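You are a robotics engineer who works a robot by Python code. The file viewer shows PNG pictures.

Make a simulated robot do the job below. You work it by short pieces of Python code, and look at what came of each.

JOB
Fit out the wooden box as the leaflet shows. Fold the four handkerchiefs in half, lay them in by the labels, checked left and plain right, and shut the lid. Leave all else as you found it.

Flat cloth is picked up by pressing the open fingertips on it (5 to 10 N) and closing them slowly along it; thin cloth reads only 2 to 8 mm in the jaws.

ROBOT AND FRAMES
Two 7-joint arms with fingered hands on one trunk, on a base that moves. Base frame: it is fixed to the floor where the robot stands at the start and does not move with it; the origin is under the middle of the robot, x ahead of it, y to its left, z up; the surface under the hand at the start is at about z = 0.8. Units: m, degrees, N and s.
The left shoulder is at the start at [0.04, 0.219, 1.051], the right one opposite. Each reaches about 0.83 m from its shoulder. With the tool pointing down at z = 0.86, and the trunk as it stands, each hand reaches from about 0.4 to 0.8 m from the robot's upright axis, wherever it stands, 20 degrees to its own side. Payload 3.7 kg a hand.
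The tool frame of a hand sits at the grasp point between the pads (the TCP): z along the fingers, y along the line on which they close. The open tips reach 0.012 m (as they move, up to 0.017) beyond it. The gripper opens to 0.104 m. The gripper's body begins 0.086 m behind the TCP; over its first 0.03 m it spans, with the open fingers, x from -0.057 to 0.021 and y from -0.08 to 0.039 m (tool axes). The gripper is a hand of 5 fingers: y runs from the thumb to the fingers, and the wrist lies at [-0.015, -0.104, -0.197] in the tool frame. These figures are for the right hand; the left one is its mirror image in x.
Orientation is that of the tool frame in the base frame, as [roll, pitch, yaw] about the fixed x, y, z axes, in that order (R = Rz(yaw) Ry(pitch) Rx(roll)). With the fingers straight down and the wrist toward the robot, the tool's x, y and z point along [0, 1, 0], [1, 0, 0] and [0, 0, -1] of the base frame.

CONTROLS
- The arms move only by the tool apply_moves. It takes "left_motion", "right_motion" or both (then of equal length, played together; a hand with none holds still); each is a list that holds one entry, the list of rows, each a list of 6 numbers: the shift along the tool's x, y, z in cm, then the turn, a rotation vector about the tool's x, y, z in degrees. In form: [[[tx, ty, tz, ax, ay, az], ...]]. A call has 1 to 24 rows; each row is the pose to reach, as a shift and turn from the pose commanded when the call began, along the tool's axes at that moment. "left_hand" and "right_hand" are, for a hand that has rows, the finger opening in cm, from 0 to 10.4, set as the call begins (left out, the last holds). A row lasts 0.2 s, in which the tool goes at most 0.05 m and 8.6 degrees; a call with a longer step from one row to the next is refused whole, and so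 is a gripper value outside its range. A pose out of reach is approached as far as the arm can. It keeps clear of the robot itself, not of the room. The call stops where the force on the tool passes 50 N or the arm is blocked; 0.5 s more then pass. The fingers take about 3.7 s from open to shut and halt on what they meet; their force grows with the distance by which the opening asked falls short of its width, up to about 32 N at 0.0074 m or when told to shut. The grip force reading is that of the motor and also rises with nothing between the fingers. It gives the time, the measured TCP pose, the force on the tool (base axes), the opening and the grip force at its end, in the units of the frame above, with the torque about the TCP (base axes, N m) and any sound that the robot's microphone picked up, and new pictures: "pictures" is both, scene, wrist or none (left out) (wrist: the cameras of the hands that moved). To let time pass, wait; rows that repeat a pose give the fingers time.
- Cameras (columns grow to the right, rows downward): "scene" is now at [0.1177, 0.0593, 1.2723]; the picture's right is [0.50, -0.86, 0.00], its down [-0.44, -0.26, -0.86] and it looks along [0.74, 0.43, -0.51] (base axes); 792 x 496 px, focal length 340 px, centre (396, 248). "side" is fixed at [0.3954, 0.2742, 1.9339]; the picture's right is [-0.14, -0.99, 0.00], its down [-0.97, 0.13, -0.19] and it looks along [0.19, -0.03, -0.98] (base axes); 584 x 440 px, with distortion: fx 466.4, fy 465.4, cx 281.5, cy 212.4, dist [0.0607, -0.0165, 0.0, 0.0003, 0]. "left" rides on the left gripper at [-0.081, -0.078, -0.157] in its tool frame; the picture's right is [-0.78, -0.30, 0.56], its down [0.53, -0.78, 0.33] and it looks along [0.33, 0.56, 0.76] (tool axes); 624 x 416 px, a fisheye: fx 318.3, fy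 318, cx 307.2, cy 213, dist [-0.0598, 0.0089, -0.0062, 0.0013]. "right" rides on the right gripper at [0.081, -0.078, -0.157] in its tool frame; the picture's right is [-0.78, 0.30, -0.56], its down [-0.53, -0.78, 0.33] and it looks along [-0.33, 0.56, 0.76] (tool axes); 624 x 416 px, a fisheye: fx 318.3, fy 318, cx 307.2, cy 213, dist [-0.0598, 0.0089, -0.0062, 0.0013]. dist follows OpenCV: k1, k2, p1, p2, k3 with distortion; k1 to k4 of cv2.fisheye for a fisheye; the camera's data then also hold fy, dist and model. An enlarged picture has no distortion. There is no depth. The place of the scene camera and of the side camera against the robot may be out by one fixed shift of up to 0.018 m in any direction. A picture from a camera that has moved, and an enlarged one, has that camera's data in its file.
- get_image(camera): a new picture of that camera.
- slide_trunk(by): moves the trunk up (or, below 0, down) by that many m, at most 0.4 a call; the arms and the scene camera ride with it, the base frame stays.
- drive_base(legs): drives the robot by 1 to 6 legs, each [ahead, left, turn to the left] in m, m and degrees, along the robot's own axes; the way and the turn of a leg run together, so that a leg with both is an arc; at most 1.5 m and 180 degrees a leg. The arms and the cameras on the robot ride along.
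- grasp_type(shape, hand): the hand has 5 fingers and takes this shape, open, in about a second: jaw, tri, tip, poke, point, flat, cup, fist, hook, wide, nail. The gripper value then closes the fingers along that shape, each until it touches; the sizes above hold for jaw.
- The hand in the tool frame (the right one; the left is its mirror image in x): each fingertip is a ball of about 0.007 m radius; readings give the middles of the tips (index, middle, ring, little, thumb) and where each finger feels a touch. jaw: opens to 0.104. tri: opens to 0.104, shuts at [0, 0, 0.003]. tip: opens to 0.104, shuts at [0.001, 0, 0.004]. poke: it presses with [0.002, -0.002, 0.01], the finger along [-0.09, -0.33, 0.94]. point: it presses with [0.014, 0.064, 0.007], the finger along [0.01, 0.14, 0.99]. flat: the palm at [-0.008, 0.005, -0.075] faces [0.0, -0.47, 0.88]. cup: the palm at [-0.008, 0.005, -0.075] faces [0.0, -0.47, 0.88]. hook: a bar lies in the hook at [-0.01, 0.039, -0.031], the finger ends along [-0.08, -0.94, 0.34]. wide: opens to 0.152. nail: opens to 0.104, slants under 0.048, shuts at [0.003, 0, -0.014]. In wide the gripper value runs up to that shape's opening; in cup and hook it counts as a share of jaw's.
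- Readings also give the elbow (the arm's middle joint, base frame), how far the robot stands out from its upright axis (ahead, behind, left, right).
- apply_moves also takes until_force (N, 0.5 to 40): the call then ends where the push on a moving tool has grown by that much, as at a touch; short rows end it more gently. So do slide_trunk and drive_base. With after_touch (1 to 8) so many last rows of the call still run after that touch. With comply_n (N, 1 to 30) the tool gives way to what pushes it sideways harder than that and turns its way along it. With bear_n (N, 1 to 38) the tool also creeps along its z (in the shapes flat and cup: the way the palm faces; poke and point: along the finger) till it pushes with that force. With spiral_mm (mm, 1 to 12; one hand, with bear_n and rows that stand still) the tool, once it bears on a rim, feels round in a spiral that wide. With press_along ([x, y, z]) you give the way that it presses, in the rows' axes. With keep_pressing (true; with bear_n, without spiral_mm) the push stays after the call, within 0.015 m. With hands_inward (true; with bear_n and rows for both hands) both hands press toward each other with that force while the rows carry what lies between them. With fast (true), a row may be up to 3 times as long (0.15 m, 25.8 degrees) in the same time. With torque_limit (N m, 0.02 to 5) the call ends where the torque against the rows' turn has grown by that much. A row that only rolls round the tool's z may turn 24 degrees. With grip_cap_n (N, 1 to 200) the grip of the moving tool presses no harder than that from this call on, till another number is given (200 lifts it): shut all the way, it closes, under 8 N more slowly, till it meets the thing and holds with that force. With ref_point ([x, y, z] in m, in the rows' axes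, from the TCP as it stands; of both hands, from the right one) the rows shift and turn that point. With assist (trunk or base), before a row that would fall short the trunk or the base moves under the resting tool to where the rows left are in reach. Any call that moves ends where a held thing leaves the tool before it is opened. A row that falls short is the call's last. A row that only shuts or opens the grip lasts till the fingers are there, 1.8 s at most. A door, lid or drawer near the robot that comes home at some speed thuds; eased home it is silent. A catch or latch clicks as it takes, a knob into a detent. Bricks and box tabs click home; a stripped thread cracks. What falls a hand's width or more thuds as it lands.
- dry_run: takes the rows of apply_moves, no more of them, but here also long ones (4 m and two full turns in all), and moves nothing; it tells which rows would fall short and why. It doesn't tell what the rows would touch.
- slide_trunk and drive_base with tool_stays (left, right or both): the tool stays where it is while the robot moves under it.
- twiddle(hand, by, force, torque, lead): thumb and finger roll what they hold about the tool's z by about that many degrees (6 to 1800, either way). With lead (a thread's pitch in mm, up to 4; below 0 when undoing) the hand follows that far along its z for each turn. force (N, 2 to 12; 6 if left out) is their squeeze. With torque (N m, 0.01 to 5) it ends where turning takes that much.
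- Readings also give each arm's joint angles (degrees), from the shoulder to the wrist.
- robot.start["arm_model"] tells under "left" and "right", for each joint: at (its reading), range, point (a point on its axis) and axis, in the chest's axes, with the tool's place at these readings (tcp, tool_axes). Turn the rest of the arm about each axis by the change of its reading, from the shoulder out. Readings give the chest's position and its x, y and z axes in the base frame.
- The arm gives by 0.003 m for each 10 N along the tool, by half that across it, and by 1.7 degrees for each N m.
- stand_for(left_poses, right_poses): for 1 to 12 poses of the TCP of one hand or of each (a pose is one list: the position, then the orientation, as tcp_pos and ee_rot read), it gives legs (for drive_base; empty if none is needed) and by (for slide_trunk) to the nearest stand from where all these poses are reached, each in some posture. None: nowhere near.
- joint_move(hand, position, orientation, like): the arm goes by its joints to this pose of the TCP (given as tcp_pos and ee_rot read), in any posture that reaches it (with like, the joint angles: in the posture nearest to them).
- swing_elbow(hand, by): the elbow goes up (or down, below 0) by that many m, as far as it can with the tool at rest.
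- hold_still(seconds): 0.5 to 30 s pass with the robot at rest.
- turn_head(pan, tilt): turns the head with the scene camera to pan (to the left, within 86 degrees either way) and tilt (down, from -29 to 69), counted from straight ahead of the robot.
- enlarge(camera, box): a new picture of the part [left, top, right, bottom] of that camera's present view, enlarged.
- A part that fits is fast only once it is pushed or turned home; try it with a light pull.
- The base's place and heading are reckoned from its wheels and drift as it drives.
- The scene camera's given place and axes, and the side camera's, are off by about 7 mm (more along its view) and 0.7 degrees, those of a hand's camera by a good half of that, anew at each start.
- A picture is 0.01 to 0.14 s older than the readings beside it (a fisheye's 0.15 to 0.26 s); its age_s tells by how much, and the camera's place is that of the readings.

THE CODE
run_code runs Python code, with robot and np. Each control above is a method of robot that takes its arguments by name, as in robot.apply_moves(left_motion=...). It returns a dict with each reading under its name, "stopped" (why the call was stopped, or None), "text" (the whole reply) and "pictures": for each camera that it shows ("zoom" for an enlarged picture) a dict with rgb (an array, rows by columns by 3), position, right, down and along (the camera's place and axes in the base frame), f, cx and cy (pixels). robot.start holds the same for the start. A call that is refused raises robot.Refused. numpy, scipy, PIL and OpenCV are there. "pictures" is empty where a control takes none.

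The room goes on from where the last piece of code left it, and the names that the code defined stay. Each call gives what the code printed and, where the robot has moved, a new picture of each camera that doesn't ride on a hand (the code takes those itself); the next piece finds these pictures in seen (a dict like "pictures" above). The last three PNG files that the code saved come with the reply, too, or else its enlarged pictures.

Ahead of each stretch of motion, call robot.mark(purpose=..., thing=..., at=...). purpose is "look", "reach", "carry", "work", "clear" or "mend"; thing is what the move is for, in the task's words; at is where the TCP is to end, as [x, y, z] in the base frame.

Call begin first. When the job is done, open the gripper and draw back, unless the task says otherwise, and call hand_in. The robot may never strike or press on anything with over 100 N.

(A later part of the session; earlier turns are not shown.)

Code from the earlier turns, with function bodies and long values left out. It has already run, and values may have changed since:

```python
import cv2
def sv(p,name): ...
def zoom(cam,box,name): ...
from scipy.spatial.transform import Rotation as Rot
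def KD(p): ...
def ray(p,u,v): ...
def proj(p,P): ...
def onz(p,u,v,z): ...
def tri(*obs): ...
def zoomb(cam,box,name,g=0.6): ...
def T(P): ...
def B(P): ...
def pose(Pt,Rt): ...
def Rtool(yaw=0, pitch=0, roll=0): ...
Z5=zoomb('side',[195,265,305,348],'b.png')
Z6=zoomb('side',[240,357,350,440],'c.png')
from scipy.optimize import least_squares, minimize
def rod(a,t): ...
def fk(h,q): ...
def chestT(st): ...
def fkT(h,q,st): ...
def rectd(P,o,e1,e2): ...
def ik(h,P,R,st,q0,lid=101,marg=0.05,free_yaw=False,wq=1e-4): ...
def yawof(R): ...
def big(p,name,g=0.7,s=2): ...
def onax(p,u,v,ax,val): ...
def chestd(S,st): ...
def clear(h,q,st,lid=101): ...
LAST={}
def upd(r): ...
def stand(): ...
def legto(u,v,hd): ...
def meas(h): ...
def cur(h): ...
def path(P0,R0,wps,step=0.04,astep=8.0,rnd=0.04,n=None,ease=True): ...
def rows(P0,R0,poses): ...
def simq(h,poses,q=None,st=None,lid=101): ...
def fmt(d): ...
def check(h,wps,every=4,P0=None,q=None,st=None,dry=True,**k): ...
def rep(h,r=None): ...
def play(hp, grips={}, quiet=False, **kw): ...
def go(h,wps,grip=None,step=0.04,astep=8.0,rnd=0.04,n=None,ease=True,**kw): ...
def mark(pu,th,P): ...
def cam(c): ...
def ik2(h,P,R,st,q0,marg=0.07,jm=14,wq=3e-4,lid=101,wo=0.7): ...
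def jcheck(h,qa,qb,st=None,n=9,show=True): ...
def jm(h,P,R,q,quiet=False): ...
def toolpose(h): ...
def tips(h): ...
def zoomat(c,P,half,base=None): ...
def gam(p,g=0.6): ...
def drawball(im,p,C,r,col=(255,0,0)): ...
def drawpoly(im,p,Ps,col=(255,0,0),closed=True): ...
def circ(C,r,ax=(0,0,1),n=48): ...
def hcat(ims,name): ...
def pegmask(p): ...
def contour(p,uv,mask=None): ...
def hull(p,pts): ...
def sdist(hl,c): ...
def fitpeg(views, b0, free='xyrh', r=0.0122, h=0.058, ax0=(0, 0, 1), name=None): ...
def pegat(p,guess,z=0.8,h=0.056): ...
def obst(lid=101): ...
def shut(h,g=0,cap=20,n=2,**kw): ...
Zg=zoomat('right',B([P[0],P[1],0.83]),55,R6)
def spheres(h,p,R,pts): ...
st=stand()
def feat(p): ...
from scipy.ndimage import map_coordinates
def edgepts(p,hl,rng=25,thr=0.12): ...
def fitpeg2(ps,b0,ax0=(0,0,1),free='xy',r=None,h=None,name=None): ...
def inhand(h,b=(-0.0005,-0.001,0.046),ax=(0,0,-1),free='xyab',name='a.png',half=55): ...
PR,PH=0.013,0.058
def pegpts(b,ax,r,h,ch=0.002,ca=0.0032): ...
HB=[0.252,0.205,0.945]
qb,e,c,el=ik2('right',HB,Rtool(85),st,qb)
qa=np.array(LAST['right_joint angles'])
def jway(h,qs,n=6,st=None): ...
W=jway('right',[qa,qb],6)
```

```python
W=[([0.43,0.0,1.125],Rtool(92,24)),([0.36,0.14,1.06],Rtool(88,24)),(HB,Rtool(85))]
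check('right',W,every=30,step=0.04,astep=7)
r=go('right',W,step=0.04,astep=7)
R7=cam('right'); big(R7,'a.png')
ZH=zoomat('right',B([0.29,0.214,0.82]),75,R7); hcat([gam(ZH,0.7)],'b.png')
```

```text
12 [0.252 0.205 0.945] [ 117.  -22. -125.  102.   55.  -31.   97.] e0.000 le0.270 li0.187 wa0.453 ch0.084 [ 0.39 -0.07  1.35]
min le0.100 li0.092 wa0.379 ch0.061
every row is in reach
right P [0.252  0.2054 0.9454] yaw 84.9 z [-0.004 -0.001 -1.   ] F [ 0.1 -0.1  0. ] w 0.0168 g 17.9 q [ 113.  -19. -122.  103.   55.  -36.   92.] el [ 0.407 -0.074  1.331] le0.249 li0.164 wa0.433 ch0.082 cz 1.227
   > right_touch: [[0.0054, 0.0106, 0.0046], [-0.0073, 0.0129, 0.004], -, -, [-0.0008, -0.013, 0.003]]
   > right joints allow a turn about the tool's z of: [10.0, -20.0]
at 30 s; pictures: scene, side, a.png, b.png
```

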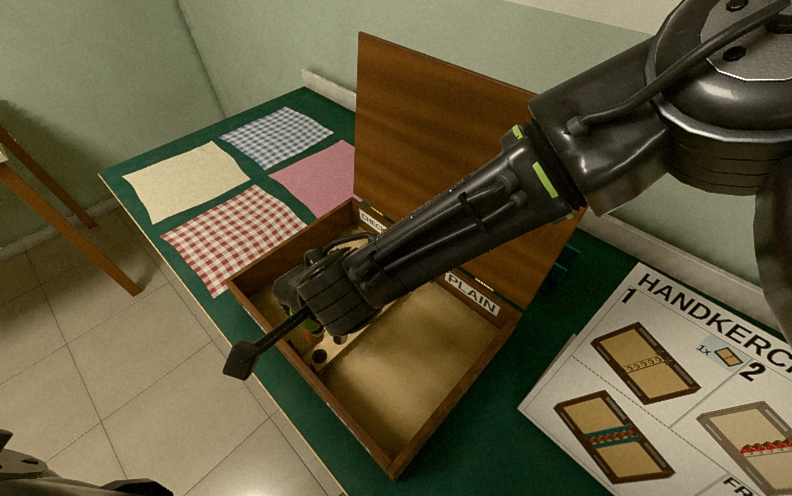

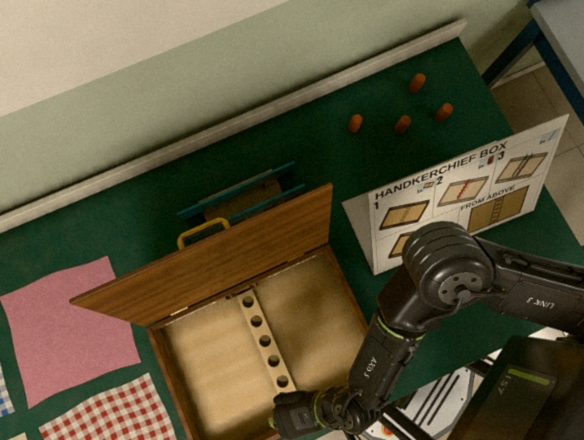

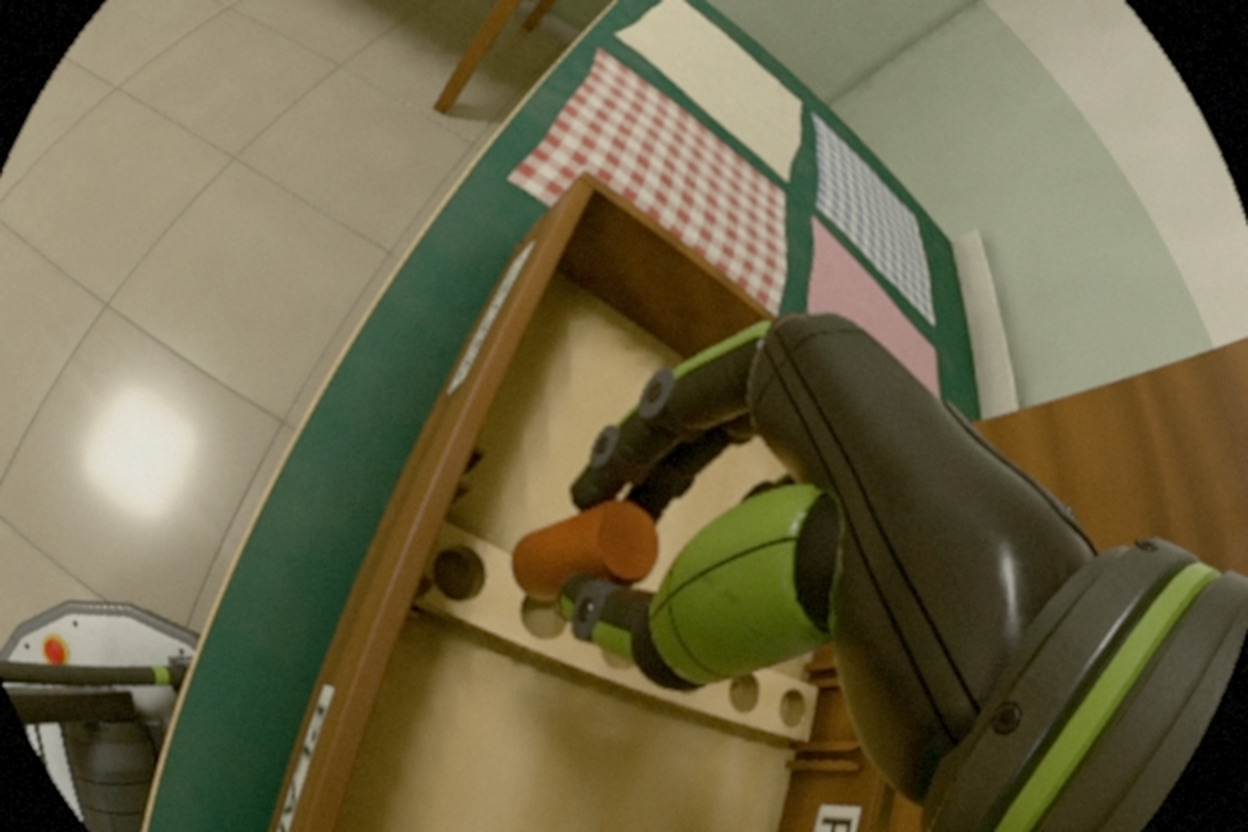

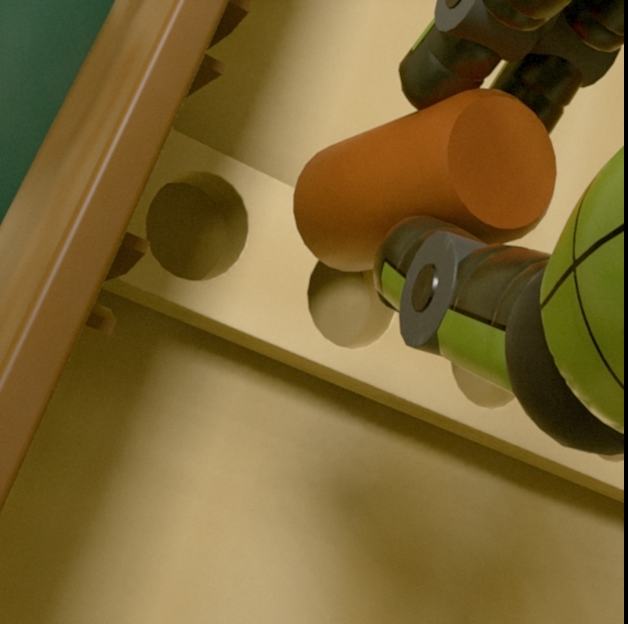

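```python
def fithole(p,c0,r=0.0138,free='xy',rngs=(25,10,5),im=None):
    L=np.log(cv2.GaussianBlur(p['rgb'].astype(np.float32).sum(2),(0,0),1.0)+10); F=feat(p)
    d=dict(x=c0[0],y=c0[1],z=c0[2],r=r)
    for rng in rngs:
        uv=proj(p,circ(B([d['x'],d['y'],d['z']]),d['r'],n=90)); c=uv.mean(0); pts=[]
        for P in uv:
            n=(P-c)/np.linalg.norm(P-c); k=np.arange(-rng,rng+.1,.5); Q=P+k[:,None]*n
            v=map_coordinates(L,[Q[:,1],Q[:,0]],order=1,mode='nearest'); f=map_coordinates(F,[Q[:,1],Q[:,0]],order=1,mode='nearest')
            g=v[6:]-v[:-6]; j=np.argmax(g)
            if g[j]>0.04 and f[j]<0.4 and v[j+6]>np.log(150): pts.append(Q[j+3])
        pts=np.array(pts); rays=[ray(p,*q) for q in pts]; O=T(rays[0][0]); D=T(np.array([x[1] for x in rays]))
        def res(x):
            e=dict(d); e.update(zip(free,x)); X=O+D*((e['z']-O[2])/D[:,2])[:,None]; return (np.hypot(X[:,0]-e['x'],X[:,1]-e['y'])-e['r'])*1000
        s=least_squares(res,[d[k] for k in free],loss='cauchy',f_scale=0.3,x_scale=0.001); d.update(zip(free,s.x))
    d['med']=np.median(np.abs(s.fun)); d['n']=len(pts)
    if im is not None: drawpoly(im,p,circ(B([d['x'],d['y'],d['z']]),d['r']),(0,255,255))
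    return {k:round(float(v),4) for k,v in d.items()}
print('side',[fithole(Z,T(onz(Z,u,v,0.82)),free='xyr',rngs=(8,4)) for Z,u,v in ((Z5,282,197),(Z6,273,241))])
ims=[];HF={}
for k,uv in ((6,(230,286)),(5,(272,307)),(2,(372,346.5)),(1,(396,353.5))):
    c=T(onz(R7,*uv,0.82)); z=zoomat('right',B(c),26,R7); im=gam(z,0.7); HF[k]=fithole(z,c,free='xyr',im=im); print(k,HF[k]); ims.append(cv2.resize(im,(380,380),interpolation=cv2.INTER_AREA))
hcat(ims,'a.png')
print('span',np.hypot(HF[1]['x']-HF[6]['x'],HF[1]['y']-HF[6]['y']),T(R7['position']))
bb,aa=inhand('right',b=(0,-0.001,0.045),name='b.png')
```

```text
side [{'x': 0.4896, 'y': 0.2223, 'z': 0.82, 'r': 0.0131, 'med': 0.0403, 'n': 40.0}, {'x': 0.2494, 'y': 0.2211, 'z': 0.82, 'r': 0.0117, 'med': 0.0161, 'n': 7.0}]
6 {'x': 0.2479, 'y': 0.2114, 'z': 0.82, 'r': 0.0139, 'med': 0.09, 'n': 54.0}
5 {'x': 0.2964, 'y': 0.2097, 'z': 0.82, 'r': 0.0138, 'med': 0.0544, 'n': 46.0}
2 {'x': 0.4403, 'y': 0.2051, 'z': 0.82, 'r': 0.0136, 'med': 0.0819, 'n': 78.0}
1 {'x': 0.4878, 'y': 0.2038, 'z': 0.82, 'r': 0.0136, 'med': 0.1465, 'n': 88.0}
span 0.2400203533036313 [0.1652 0.1355 1.1026]
in hand: bottom [-0.0006 -0.0009  0.045 ] axis [ 0.032 -0.04  -0.999] at pads [ 0.0007 -0.0025  0.0035] med 0.9352
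at 30 s; pictures: a.png, b.png
```

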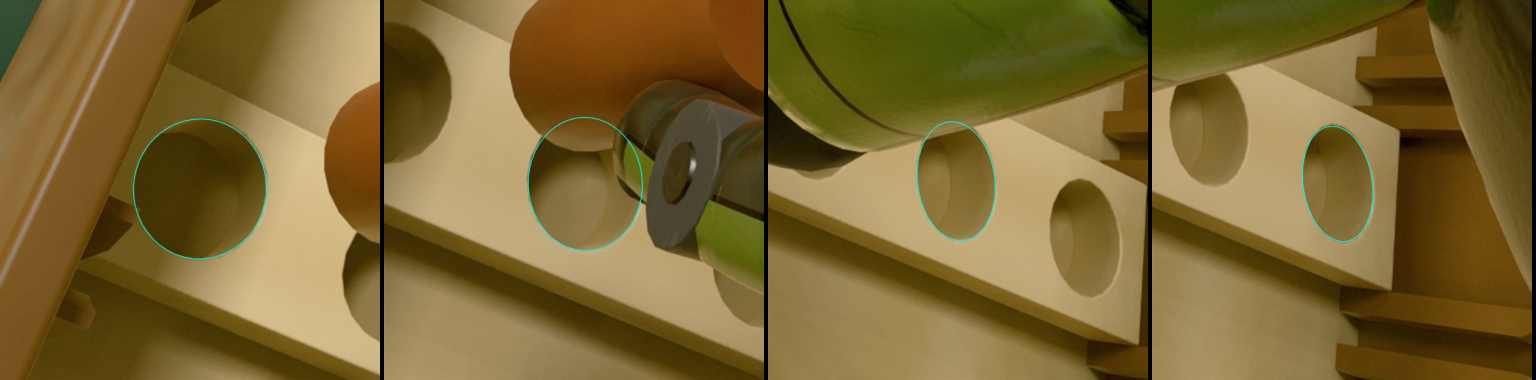

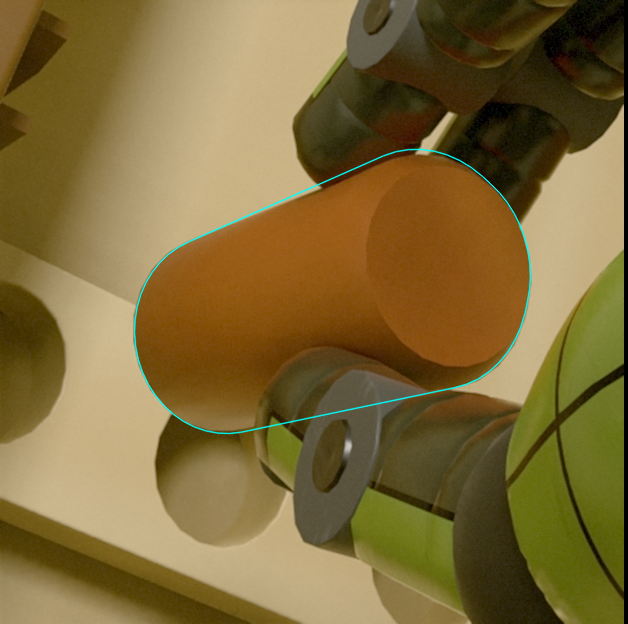

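```python
def upright(R,a):
    # smallest turn of R that makes the held axis a (tool) vertical
    w=R@a; ax=np.cross(w,[0,0,1.]); return Rot.from_rotvec(ax/(np.linalg.norm(ax)+1e-12)*np.arcsin(np.linalg.norm(ax))).as_matrix()@R
def over(hole,z,R,b): return np.array([hole[0],hole[1],z])-R@b
H=(HF[6]['x'],HF[6]['y']); Ri=upright(Rtool(89),aa)
r=go('right',[(over(H,0.86,Ri,bb),Ri),(over(H,0.832,Ri,bb),Ri)],step=0.025,rnd=0.01)
def align(h,H,b,a,name='a.png'):
    b,a=inhand(h,b=b,ax=a,name=None); Pm,Rm=meas(h)
    z=zoomat(h,B([H[0],H[1],0.828]),40); im=gam(z,0.6)
    f=fithole(z,[H[0],H[1],0.82],free='xy',im=im,rngs=(18,8,5)); foot=Pm+Rm@b
    cv2.polylines(im,[(hull(z,pegpts(B(foot),B(Rm@a),PR,PH))*16).round().astype(np.int32)],True,(255,255,0),1,cv2.LINE_AA,4)
    print('hole',f,'foot',foot.round(4),'axis',(Rm@a).round(3)); hcat([im],name); return np.array([f['x'],f['y']]),b,a
H2,bb,aa=align('right',H,bb,aa)
zs=zoomat('scene',B([H[0],H[1],0.83]),30); hcat([gam(zs)],'b.png')
```

```text
right P [0.2491 0.2142 0.8761] yaw 89.2 z [-0.034 -0.038 -0.999] F [-0.1  0.  -0.2] w 0.0171 g 18.4 q [  93.  -16. -122.   93.   51.  -38.   76.] el [ 0.432 -0.072  1.236] le0.156 li0.105 wa0.407 ch0.094 cz 1.230
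   > right_touch: [[0.0059, 0.0114, 0.0038], [-0.0063, 0.0138, 0.0037], -, -, [-0.0002, -0.0122, 0.003]]
   > right joints allow a turn about the tool's z of: [50.0, -20.0]
in hand: bottom [-0.0004 -0.0015  0.045 ] axis [ 0.032 -0.023 -0.999] at pads [ 0.0009 -0.0024  0.0035] med 1.4193
hole {'x': 0.2483, 'y': 0.2106, 'z': 0.82, 'r': 0.0138, 'med': 0.0923, 'n': 11.0} foot [0.248  0.211  0.8312] axis [0.001 0.015 1.   ]
at 31 s; pictures: scene, side, a.png, b.png
```

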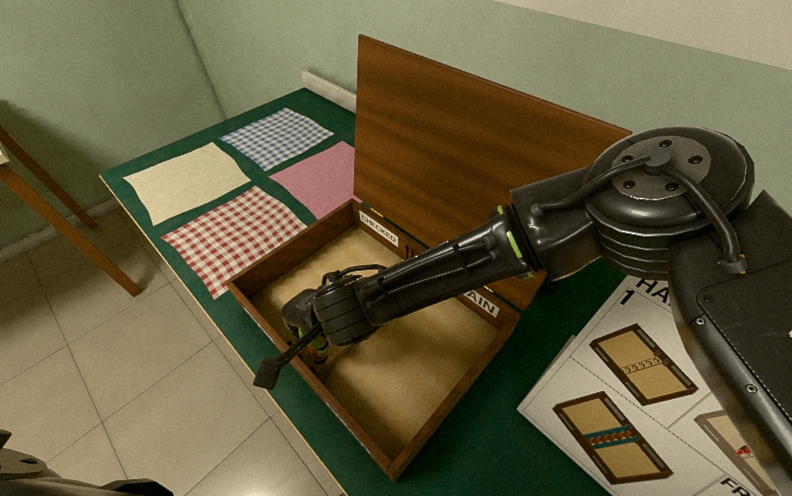

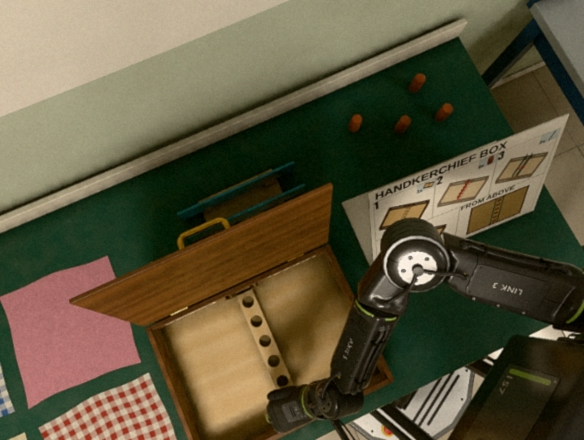

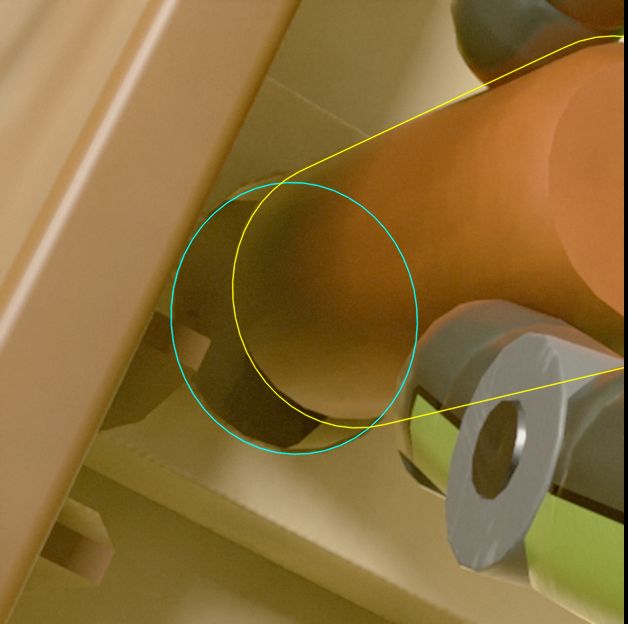

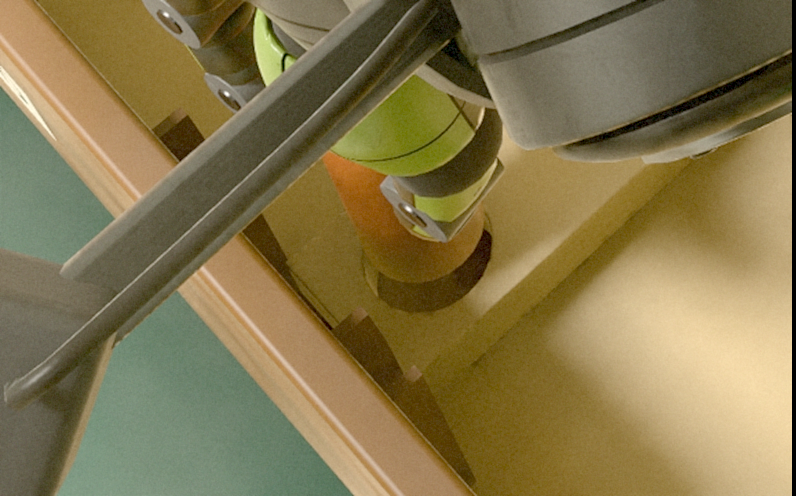

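```python
P,R=cur('right'); P2=P+[0,0.0003,-0.029]
r=go('right',[(P2,R)],step=0.004,ease=False,rnd=0,until_force=6)
Pm,Rm=meas('right'); print('foot',Pm+Rm@bb)
z=zoomat('right',B([H[0],H[1],0.835]),50); zs=zoomat('scene',B([H[0],H[1],0.83]),30); hcat([gam(z),gam(zs)],'a.png')
```

```text
right P [0.2478 0.2143 0.8702] yaw 89.2 z [-0.032 -0.04  -0.999] F [ 0.1 -1.2  0.2] w 0.0171 g 18.3 q [  90.  -16. -120.   92.   50.  -40.   73.] el [ 0.436 -0.076  1.22 ] le0.141 li0.100 wa0.404 ch0.095 cz 1.228
   > right_touch: [[0.0064, 0.0114, 0.0042], [-0.0068, 0.0123, 0.0042], -, -, [0.0007, -0.0114, 0.0032]]
   > right joints allow a turn about the tool's z of: [50.0, -20.0]
   > stopped in row 4 (right hand): the force on the tool changed by as much as was asked; the commanded pose now lies on the row's line, as far along as the tool got
foot [0.2467 0.211  0.8253]
at 32 s; pictures: scene, side, a.png
```

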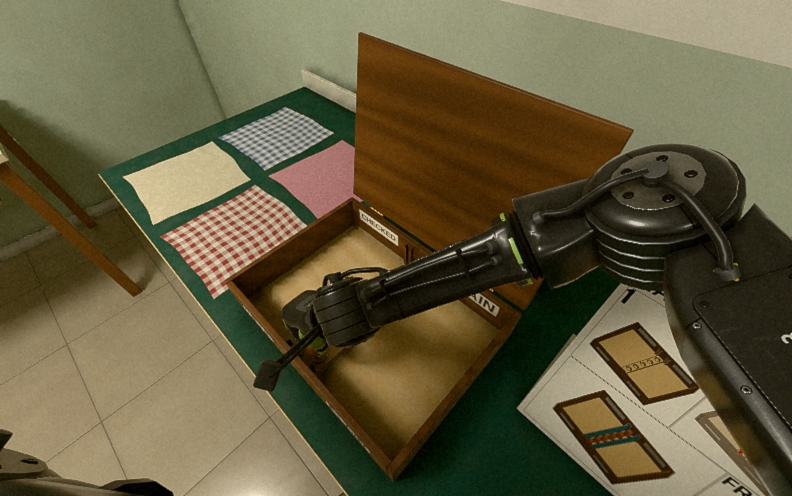

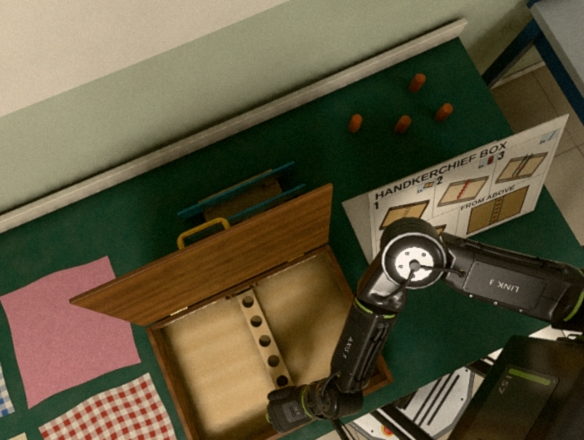

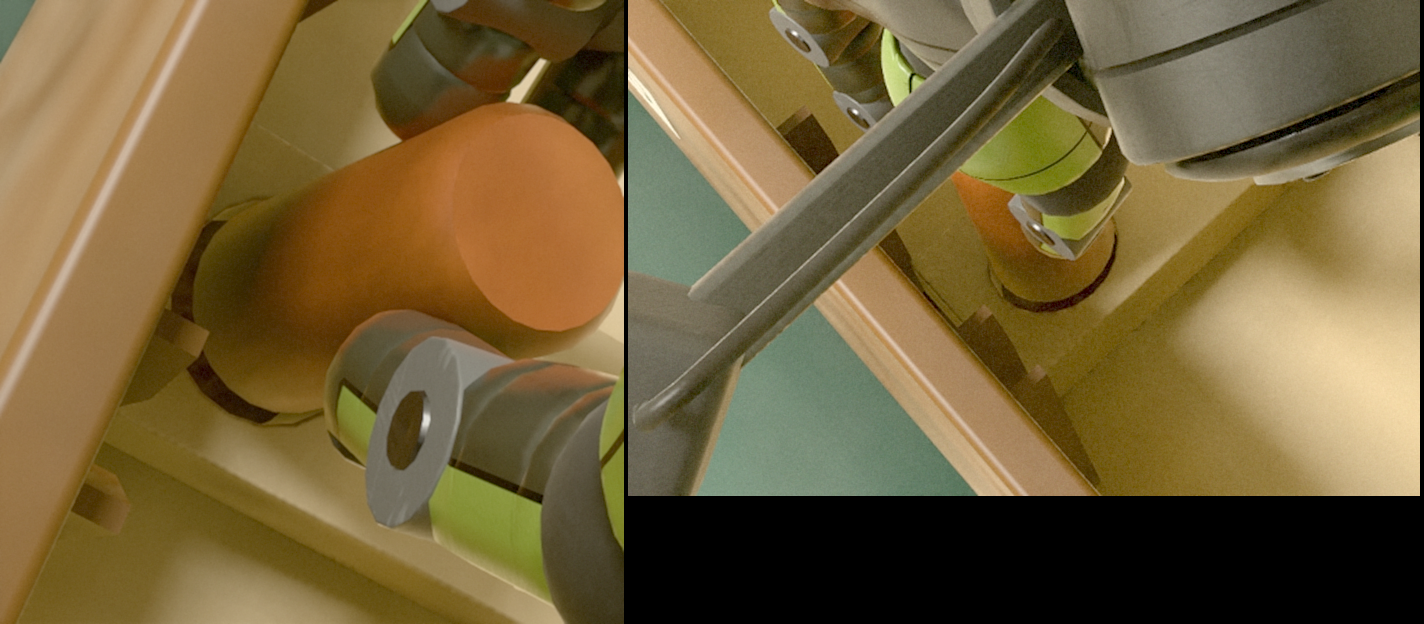

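```python
P,R=meas('right'); d=np.array([-0.0003,-0.0016,0])
r=go('right',[(P+d+[0,0,-0.001],R),(P+d+[0,0,-0.022],R)],step=0.003,ease=False,rnd=0,until_force=7)
Pm,Rm=meas('right'); print('foot',Pm+Rm@bb)
z=zoomat('right',B([H[0],H[1],0.835]),50); zs=zoomat('scene',B([H[0],H[1],0.83]),30); hcat([gam(z),gam(zs)],'a.png')
```

```text
right P [0.2471 0.2129 0.8571] yaw 89.2 z [-0.034 -0.038 -0.999] F [-0.5 -0.3  2.3] w 0.0175 g 18.1 q [  79.  -11. -113.   91.   46.  -47.   64.] el [ 0.445 -0.096  1.165] le0.094 li0.092 wa0.394 ch0.096 cz 1.231
   > right_touch: [[0.0064, 0.0117, 0.0035], [-0.0065, 0.0118, 0.0039], -, -, [0.0001, -0.0117, 0.0028]]
   > right joints allow a turn about the tool's z of: [50.0, -20.0]
   > stopped in row 8 (right hand): the force on the tool changed by as much as was asked; the commanded pose now lies on the row's line, as far along as the tool got
foot [0.246  0.2097 0.8122]
at 34 s; pictures: scene, side, a.png
```

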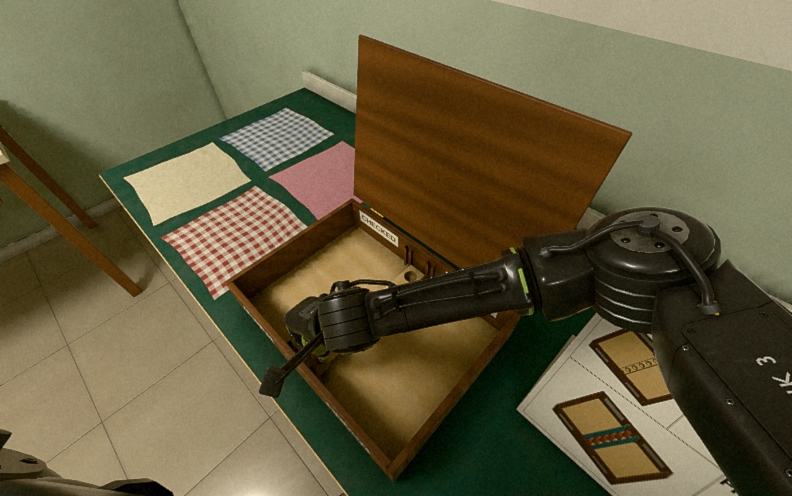

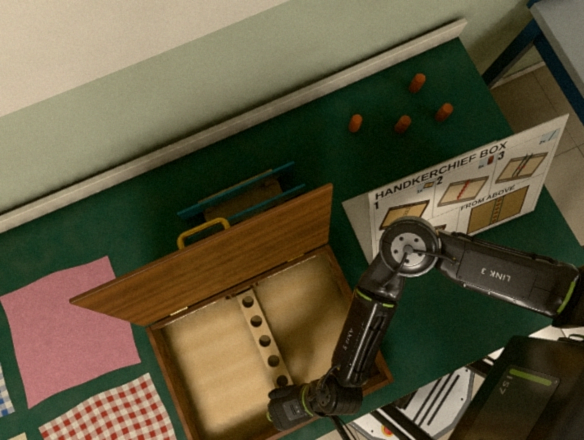

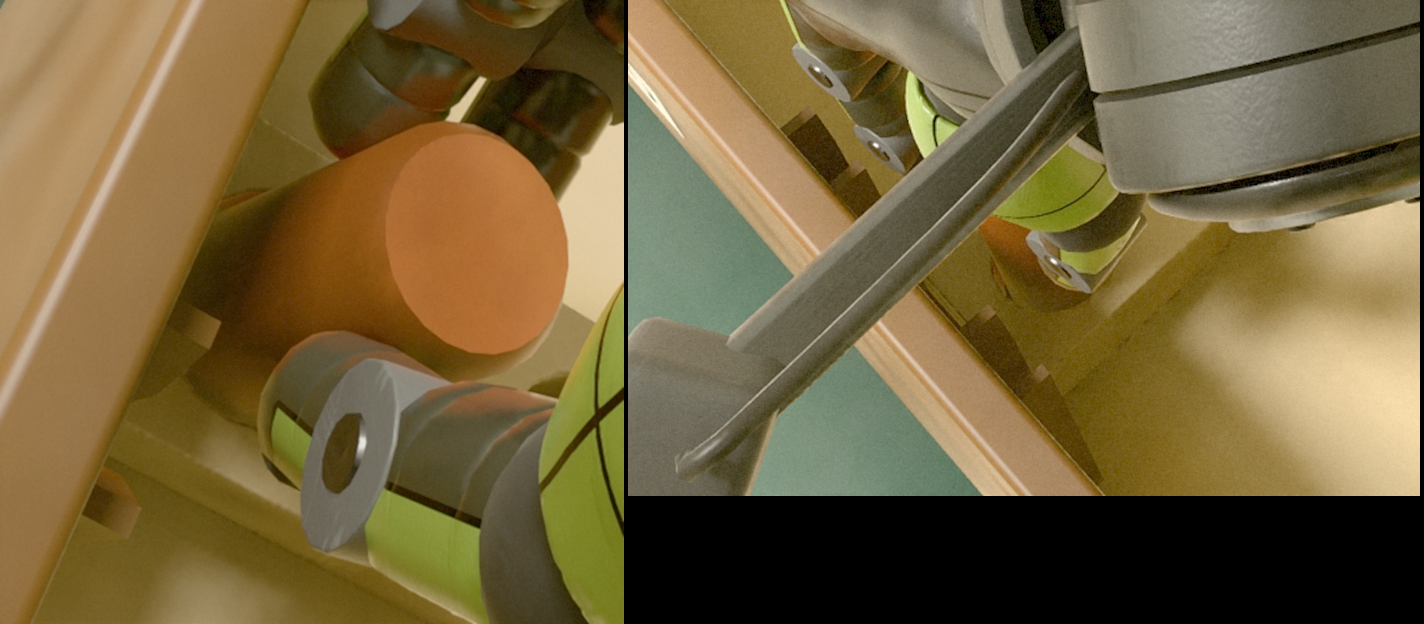

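```python
PG={2:(0.7597,-0.225),3:(0.704,-0.329),4:(0.784,-0.412),5:(0.686,-0.434)}
HZ=0.825
HO={k:np.array([0.246,0.2097])+(6-k)*np.array([0.0474,-0.0015]) for k in range(1,7)}
EXTRA={}
st=stand()
for k,(u,v) in PG.items():
    for yw in (30,45,60,75,90):
        q,e,c,el=ik2('right',[u,v,0.845],Rtool(yw),st,np.array([90,50,-125,65,120,-25,-30.]))
        q2,e2,c2,el2=ik2('right',[u,v-0.01,1.12],Rtool(yw),st,q)
        print(k,yw,q.round(0),round(e,3),fmt(c),el.round(2),'| up',q2.round(0),round(e2,3))
```

```text
2 30 [  97.   53. -141.   79.   67.  -14.   51.] 0.0 le0.033 li0.180 wa0.087 ch0.236 [ 0.51 -0.43  1.24] | up [ 128.   65. -127.   88.   94.  -54.   19.] 0.0
2 45 [  95.   53. -140.   73.  134.  -12.  -28.] 0.0 le0.039 li0.204 wa0.085 ch0.236 [ 0.51 -0.43  1.23] | up [ 131.   63. -133.   82.  113.  -51.   -8.] 0.0
2 60 [  90.   53. -132.   64.  155.  -25.  -64.] 0.0 le0.042 li0.232 wa0.083 ch0.236 [ 0.51 -0.43  1.22] | up [ 129.   61. -133.   74.  129.  -55.  -33.] 0.0
2 75 [  84.   51. -124.   53.  158.  -41.  -82.] 0.0 le0.040 li0.261 wa0.083 ch0.231 [ 0.51 -0.42  1.2 ] | up [ 124.   57. -132.   64.  141.  -64.  -55.] 0.0
2 90 [  79.   45. -121.   38.  160.  -58.  -97.] 0.0 le0.036 li0.278 wa0.076 ch0.220 [ 0.52 -0.38  1.18] | up [ 117.   52. -127.   52.  147.  -76.  -73.] 0.0
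3 30 [ 103.   74. -145.   91.   62.  -13.   40.] 0.0 le-0.007 li0.261 wa0.143 ch0.263 [ 0.45 -0.52  1.24] | up [ 133.   87. -119.   99.   88.  -67.   10.] 0.0
3 45 [ 102.   73. -145.   85.  130.  -13.  -38.] 0.0 le0.004 li0.289 wa0.140 ch0.262 [ 0.45 -0.52  1.24] | up [ 135.   86. -122.   93.  101.  -67.  -12.] 0.0
3 60 [  97.   71. -139.   77.  154.  -25.  -74.] 0.0 le0.016 li0.318 wa0.139 ch0.260 [ 0.46 -0.51  1.23] | up [ 134.   83. -123.   86.  113.  -69.  -33.] 0.0
3 75 [  92.   68. -134.   68.  160.  -39.  -91.] 0.0 le0.025 li0.327 wa0.138 ch0.256 [ 0.47 -0.5   1.22] | up [ 132.   78. -125.   77.  125.  -74.  -53.] 0.0
3 90 [  87.   64. -130.   58.  161.  -53. -104.] 0.0 le0.032 li0.322 wa0.131 ch0.249 [ 0.48 -0.48  1.21] | up [ 128.   73. -126.   68.  134.  -82.  -71.] 0.0
4 30 [  90.   68. -136.   60.  154.  -20.  -52.] 0.0 le0.028 li0.361 wa0.063 ch0.256 [ 0.47 -0.5   1.22] | up [ 136.   78. -130.   69.  106.  -62.  -16.] 0.0
4 45 [  80.   67. -122.   49.  160.  -36.  -73.] 0.0 le0.024 li0.387 wa0.060 ch0.253 [ 0.47 -0.49  1.2 ] | up [ 124.   76. -119.   59.  117.  -68.  -39.] 0.0
4 60 [  72.   60. -112.   32.  162.  -54.  -89.] 0.0 le0.017 li0.375 wa0.059 ch0.242 [ 0.48 -0.46  1.17] | up [ 117.   70. -115.   46.  127.  -77.  -60.] 0.0
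4 75 [  65.   50.  -95.    8.  151.  -75. -103.] 0.01 le0.001 li0.339 wa0.066 ch0.222 [ 0.5  -0.41  1.14] | up [ 103.   51. -109.    4.  137. -100.  -89.] 0.006
4 90 [  66.   49.  -99.    8.  150.  -81. -115.] 0.03 le0.006 li0.334 wa0.083 ch0.221 [ 0.5  -0.41  1.14] | up [ 103.   52.  -94.    8.  122. -105.  -99.] 0.015
5 30 [  96.   89. -133.   86.  106.  -16.  -18.] 0.0 le-0.028 li0.363 wa0.161 ch0.275 [ 0.38 -0.58  1.22] | up [116.  99. -96.  94.  92. -74.  -7.] 0.0
5 45 [  97.   86. -136.   79.  143.  -25.  -64.] 0.0 le-0.013 li0.391 wa0.158 ch0.274 [ 0.39 -0.57  1.22] | up [117.  96. -98.  87. 102. -76. -27.] 0.0
5 60 [  94.   82. -135.   70.  158.  -37.  -88.] 0.0 le-0.002 li0.407 wa0.157 ch0.271 [ 0.41 -0.55  1.22] | up [ 120.   93. -101.   78.  111.  -82.  -45.] 0.0
5 75 [  87.   77. -131.   60.  162.  -51. -102.] 0.0 le0.011 li0.405 wa0.156 ch0.266 [ 0.43 -0.53  1.21] | up [ 121.   88. -105.   69.  119.  -89.  -63.] 0.0
5 90 [  81.   71. -126.   50.  162.  -64. -114.] 0.0 le0.020 li0.399 wa0.149 ch0.259 [ 0.46 -0.51  1.2 ] | up [ 121.   82. -109.   60.  125.  -97.  -79.] 0.0
at 34 s; pictures: none, as the robot has not moved
```

```python
Za=zoomb('right',[0,330,110,416],'a.png',0.5); print({a:v for a,v in Za.items() if a!='rgb'})
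c,C=chestT(stand())
def rb(p): return B(C@np.array(p)+[c[0],c[1],0])
for p in ([0,0.14,0.4],[-0.25,0.14,0.7],[-0.1,0.14,0.8],[0,0,0.9],[0.09,0.137,1.05]):
    d=rb(p)-Za['position']; print(p,proj(Za,rb(p)).round(0),np.degrees(np.arccos(d@Za['along']/np.linalg.norm(d))).round(0))
```

```text
{'position': array([0.1233, 0.1848, 1.0194]), 'right': array([0.6805, 0.5179, 0.5184]), 'down': array([ 0.7161, -0.6202, -0.3203]), 'along': array([ 0.1556,  0.5892, -0.7928]), 'f': 372.6, 'cx': 798.7, 'cy': -175.1, 'age_s': 0.206}
[0, 0.14, 0.4] [[301.  62.]] 56.0
[-0.25, 0.14, 0.7] [[135096. -28707.]] 90.0
[-0.1, 0.14, 0.8] [[ 52704. -13854.]] 90.0
[0, 0, 0.9] [[ 1889. -1208.]] 104.0
[0.09, 0.137, 1.05] [[1075. -304.]] 141.0
at 34 s; pictures: a.png
```

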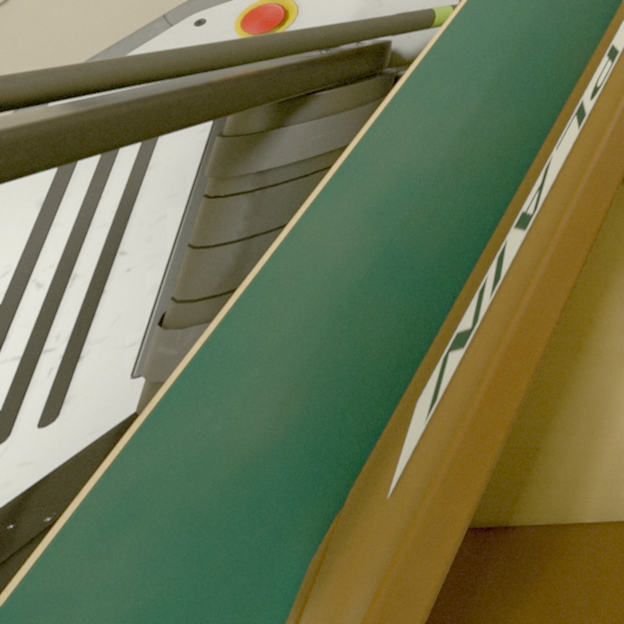

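```python
c,C=chestT(stand()); PL,RL=meas('left')
def probe(x,y,z):
    zt=np.array([0,-1,0.]); yt=np.array([0,0,-1.]); R=C@np.array([np.cross(yt,zt),yt,zt]).T
    P=C@np.array([x,y,0])+[c[0],c[1],z]
    t=robot.dry_run(left_motion=[rows(PL,RL,[(P,R)])])['text'].split('\nleft fingertips')[0]; return t
for x in (0.1,0.0,-0.1,-0.2): print(x,probe(x,0.10,0.78))
```

```text
0.1 left hand would fall short: row 1 (row 1: joint 4 at its end (1 is at the shoulder); short by 0.335 m and 51.0 degrees; another posture of the arm reaches the last pose; with assist the robot looks for a place from which the rows are in reach)
0.0 left hand would fall short: row 1 (row 1: joint 4 at its end (1 is at the shoulder); short by 0.422 m and 61.0 degrees; another posture of the arm reaches the last pose; with assist the robot looks for a place from which the rows are in reach)
-0.1 left hand would fall short: row 1 (row 1: joint 4 at its end (1 is at the shoulder); short by 0.478 m and 65.0 degrees; no clear posture reaches the last pose from here; it does with the base -0.071 m ahead and 0.071 to the left; with assist the robot looks for a place from which the rows are in reach)
-0.2 left hand would fall short: row 1 (row 1: joint 4 at its end (1 is at the shoulder); short by 0.527 m and 68.0 degrees; the last pose is in reach with the trunk moved by -0.3 m; with assist the robot looks for a place from which the rows are in reach)
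at 34 s; pictures: scene, side
```

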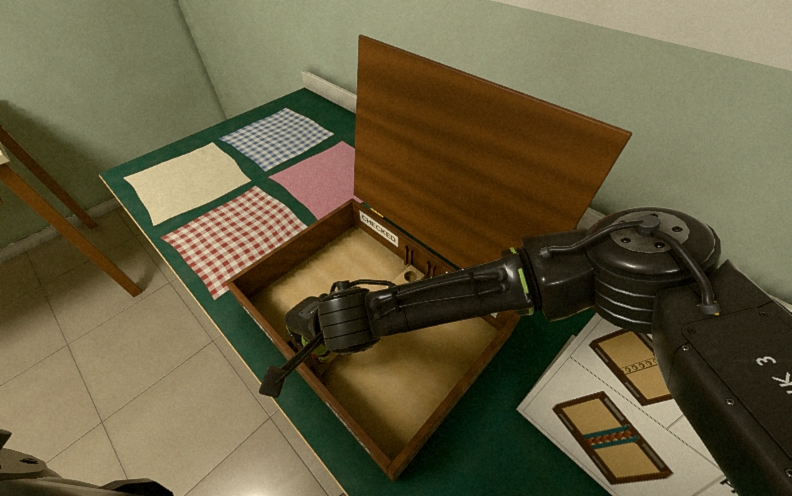

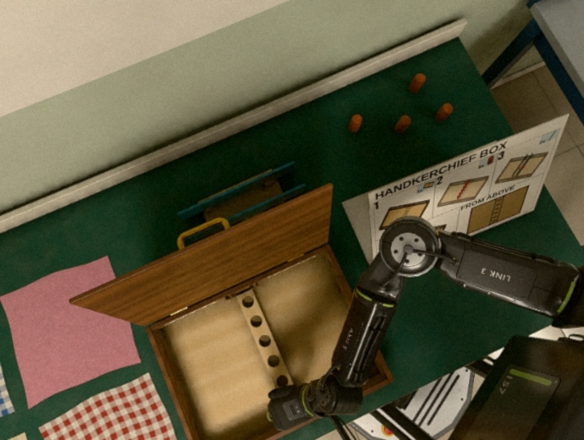

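```python
for z in (0.74,0.82,0.90):
    print(z,[(x,'free' if 'another posture' in probe(x,0.12,z) else 'no') for x in (0.06,0.03,0.0,-0.03,-0.06,-0.09,-0.12)])
```

```text
0.74 [(0.06, 'free'), (0.03, 'free'), (0.0, 'free'), (-0.03, 'free'), (-0.06, 'free'), (-0.09, 'free'), (-0.12, 'no')]
0.82 [(0.06, 'free'), (0.03, 'free'), (0.0, 'free'), (-0.03, 'free'), (-0.06, 'free'), (-0.09, 'free'), (-0.12, 'free')]
0.9 [(0.06, 'free'), (0.03, 'free'), (0.0, 'free'), (-0.03, 'free'), (-0.06, 'free'), (-0.09, 'free'), (-0.12, 'free')]
at 34 s; pictures: scene, side
```

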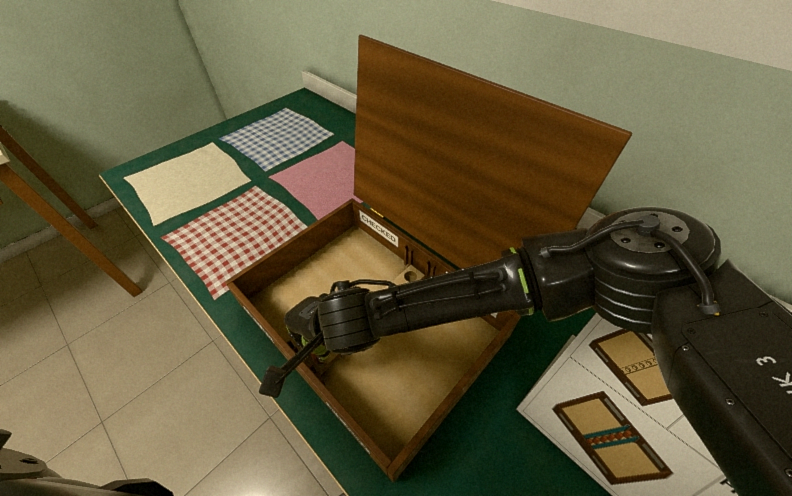

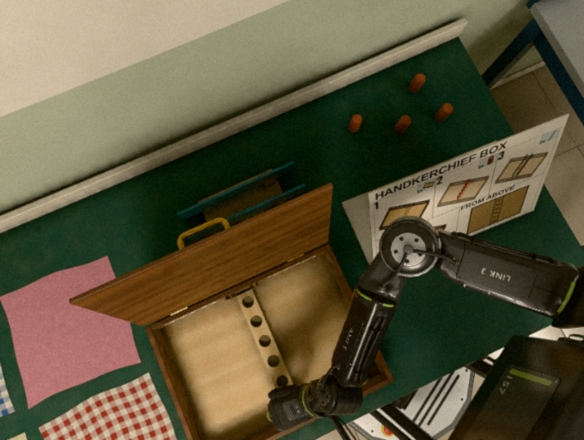

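```python
def lower(h,q,st,dz):
    p,R,pts=fkT(h,q,st); z=pts[3][2]-dz
    def f(x):
        p2,R2,pt=fkT(h,x,st); return np.r_[(p2-p)*10,Rot.from_matrix(R2@R.T).as_rotvec()*3,(pt[3][2]-z)*5]
    return least_squares(f,q,x_scale=50).x
for st2 in (stand(),(0.145,-0.135,28,1.228)):
  print(np.round(st2,3))
  for k in (3,5,4,2):
    u,v=PG[k]
    for yw,q0 in ((60,[90,60,-125,65,140,-25,-60.]),(85,[90,60,-125,65,150,-45,-90.]),(110,[90,60,-125,65,-30,55,80.])):
        q,e,c,el=ik2('right',[u,v,0.845],Rtool(yw),st2,np.array(q0))
        if e<0.003: print(' ',k,yw,q.round(0),'leaf %.3f'%c['leaf'],el.round(2),'elbow 4 cm lower: %.3f'%clear('right',lower('right',q,st2,0.04),st2)['leaf'])
st2=(0.145,-0.135,28,1.228)
for k in (5,4,3):
    q,e,c,el=ik2('right',[*HO[k],0.857],Rtool(89),st2,np.array(LAST['right_joint angles'])); print('hole',k,q.round(0),round(e,3),fmt(c),el.round(2))
```

```text
[ 0.079 -0.126 27.571  1.231]
  3 60 [  97.   71. -140.   77.  154.  -25.  -74.] leaf 0.016 [ 0.46 -0.51  1.23] elbow 4 cm lower: -0.003
  3 85 [  89.   65. -133.   62.  162.  -49. -100.] leaf 0.032 [ 0.48 -0.48  1.21] elbow 4 cm lower: 0.007
  3 110 [  85.   53. -138.   43.  -11.   70.   57.] leaf 0.043 [ 0.51 -0.43  1.2 ] elbow 4 cm lower: 0.013
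  5 60 [  94.   82. -136.   70.  158.  -37.  -88.] leaf -0.002 [ 0.41 -0.55  1.22] elbow 4 cm lower: -0.016
  5 85 [  83.   73. -127.   53.  162.  -60. -110.] leaf 0.017 [ 0.45 -0.52  1.21] elbow 4 cm lower: -0.005
  5 110 [  80.   60. -139.   33.   -8.   81.   47.] leaf 0.028 [ 0.49 -0.46  1.19] elbow 4 cm lower: -0.002
  4 60 [  72.   60. -112.   32.  162.  -54.  -89.] leaf 0.017 [ 0.48 -0.46  1.17] elbow 4 cm lower: -0.012
  2 60 [  90.   53. -133.   64.  155.  -25.  -65.] leaf 0.042 [ 0.51 -0.43  1.22] elbow 4 cm lower: 0.020
  2 85 [  81.   47. -123.   44.  160.  -52.  -92.] leaf 0.038 [ 0.52 -0.4   1.18] elbow 4 cm lower: 0.008
[ 0.145 -0.135 28.     1.228]
  3 60 [ 102.   83. -140.   96.  122.  -20.  -49.] leaf 0.021 [ 0.48 -0.56  1.22] elbow 4 cm lower: 0.000
  3 85 [  98.   76. -138.   84.  148.  -38.  -91.] leaf 0.047 [ 0.51 -0.54  1.23] elbow 4 cm lower: 0.021
  3 110 [  92.   68. -133.   72.  -29.   57.   68.] leaf 0.066 [ 0.54 -0.51  1.22] elbow 4 cm lower: 0.037
  5 60 [ 27.  95. -69.  89. 150. -28. -83.] leaf 0.010 [ 0.44 -0.59  1.24] elbow 4 cm lower: -0.003
  5 85 [  96.   87. -135.   77.  148.  -50. -102.] leaf 0.028 [ 0.46 -0.58  1.22] elbow 4 cm lower: 0.011
  5 110 [  93.   77. -136.   66.  -28.   66.   57.] leaf 0.050 [ 0.5  -0.54  1.22] elbow 4 cm lower: 0.023
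  4 60 [  87.   76. -127.   65.  156.  -38.  -83.] leaf 0.050 [ 0.51 -0.54  1.21] elbow 4 cm lower: 0.020
  4 85 [  76.   68. -116.   46.  158.  -62. -106.] leaf 0.052 [ 0.53 -0.5   1.19] elbow 4 cm lower: 0.018
  4 110 [  72.   50. -134.   14.   -4.   89.   48.] leaf 0.024 [ 0.57 -0.42  1.15] elbow 4 cm lower: -0.016
  2 60 [  95.   62. -134.   86.  124.  -16.  -36.] leaf 0.065 [ 0.55 -0.48  1.23] elbow 4 cm lower: 0.041
  2 85 [  89.   59. -127.   72.  150.  -37.  -82.] leaf 0.074 [ 0.56 -0.46  1.21] elbow 4 cm lower: 0.043
  2 110 [  84.   51. -122.   56.  -27.   60.   75.] leaf 0.072 [ 0.58 -0.42  1.19] elbow 4 cm lower: 0.030
hole 5 [  81.  -15. -116.   93.   41.  -48.   73.] 0.0 le0.067 li0.045 wa0.341 ch0.085 [ 0.5  -0.08  1.17]
hole 4 [  94.  -17. -128.   92.   43.  -33.   84.] 0.0 le0.127 li0.052 wa0.343 ch0.110 [ 0.5  -0.08  1.24]
hole 3 [  99.  -16. -135.   89.   43.  -23.   88.] 0.0 le0.132 li0.061 wa0.340 ch0.119 [ 0.5  -0.08  1.26]
at 34 s; pictures: none, as the robot has not moved
```

```python
P,R=cur('right')
W=[(P+[0,0,0.06],R),([0.30,0.16,1.02],Rtool(85)),([0.45,-0.08,1.14],Rtool(80)),([0.635,-0.31,1.13],Rtool(90))]
check('right',W,every=2,step=0.045)
```

```text
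1 [0.254 0.206 0.924] [  87.   -9. -108.   99.   53.  -52.   63.] e0.000 le0.116 li0.090 wa0.380 ch0.089 [ 0.46 -0.1   1.21]
3 [0.288 0.172 0.996] [  96.    1. -102.  110.   58.  -56.   64.] e0.000 le0.146 li0.108 wa0.351 ch0.088 [ 0.49 -0.14  1.26]
5 [0.328 0.115 1.043] [102.  14. -99. 122.  64. -57.  62.] e0.000 le0.170 li0.142 wa0.325 ch0.095 [ 0.52 -0.21  1.29]
7 [0.371 0.046 1.077] [107.  31. -98. 130.  73. -56.  54.] e0.000 le0.185 li0.144 wa0.316 ch0.100 [ 0.52 -0.31  1.31]
9 [ 0.414 -0.022  1.111] [112.  48. -96. 134.  86. -57.  38.] e0.000 le0.155 li0.107 wa0.334 ch0.106 [ 0.51 -0.41  1.31]
11 [ 0.459 -0.09   1.137] [115.  65. -94. 133. 100. -61.  18.] e0.000 le0.118 li0.090 wa0.371 ch0.116 [ 0.47 -0.49  1.29]
13 [ 0.513 -0.158  1.137] [113.  77. -94. 125. 110. -66.  -7.] e0.000 le0.077 li0.110 wa0.330 ch0.165 [ 0.43 -0.54  1.26]
15 [ 0.568 -0.226  1.134] [112.  84. -94. 112. 117. -73. -29.] e0.000 le0.062 li0.167 wa0.274 ch0.240 [ 0.41 -0.56  1.25]
17 [ 0.623 -0.295  1.131] [111.  84. -94.  95. 121. -81. -49.] e0.000 le0.087 li0.240 wa0.214 ch0.272 [ 0.4  -0.56  1.25]
18 [ 0.635 -0.31   1.13 ] [110.  84. -95.  91. 122. -83. -53.] e0.000 le0.097 li0.257 wa0.200 ch0.272 [ 0.41 -0.56  1.25]
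min le0.062 li0.090 wa0.200 ch0.087
every row is in reach
at 34 s; pictures: scene, side
```

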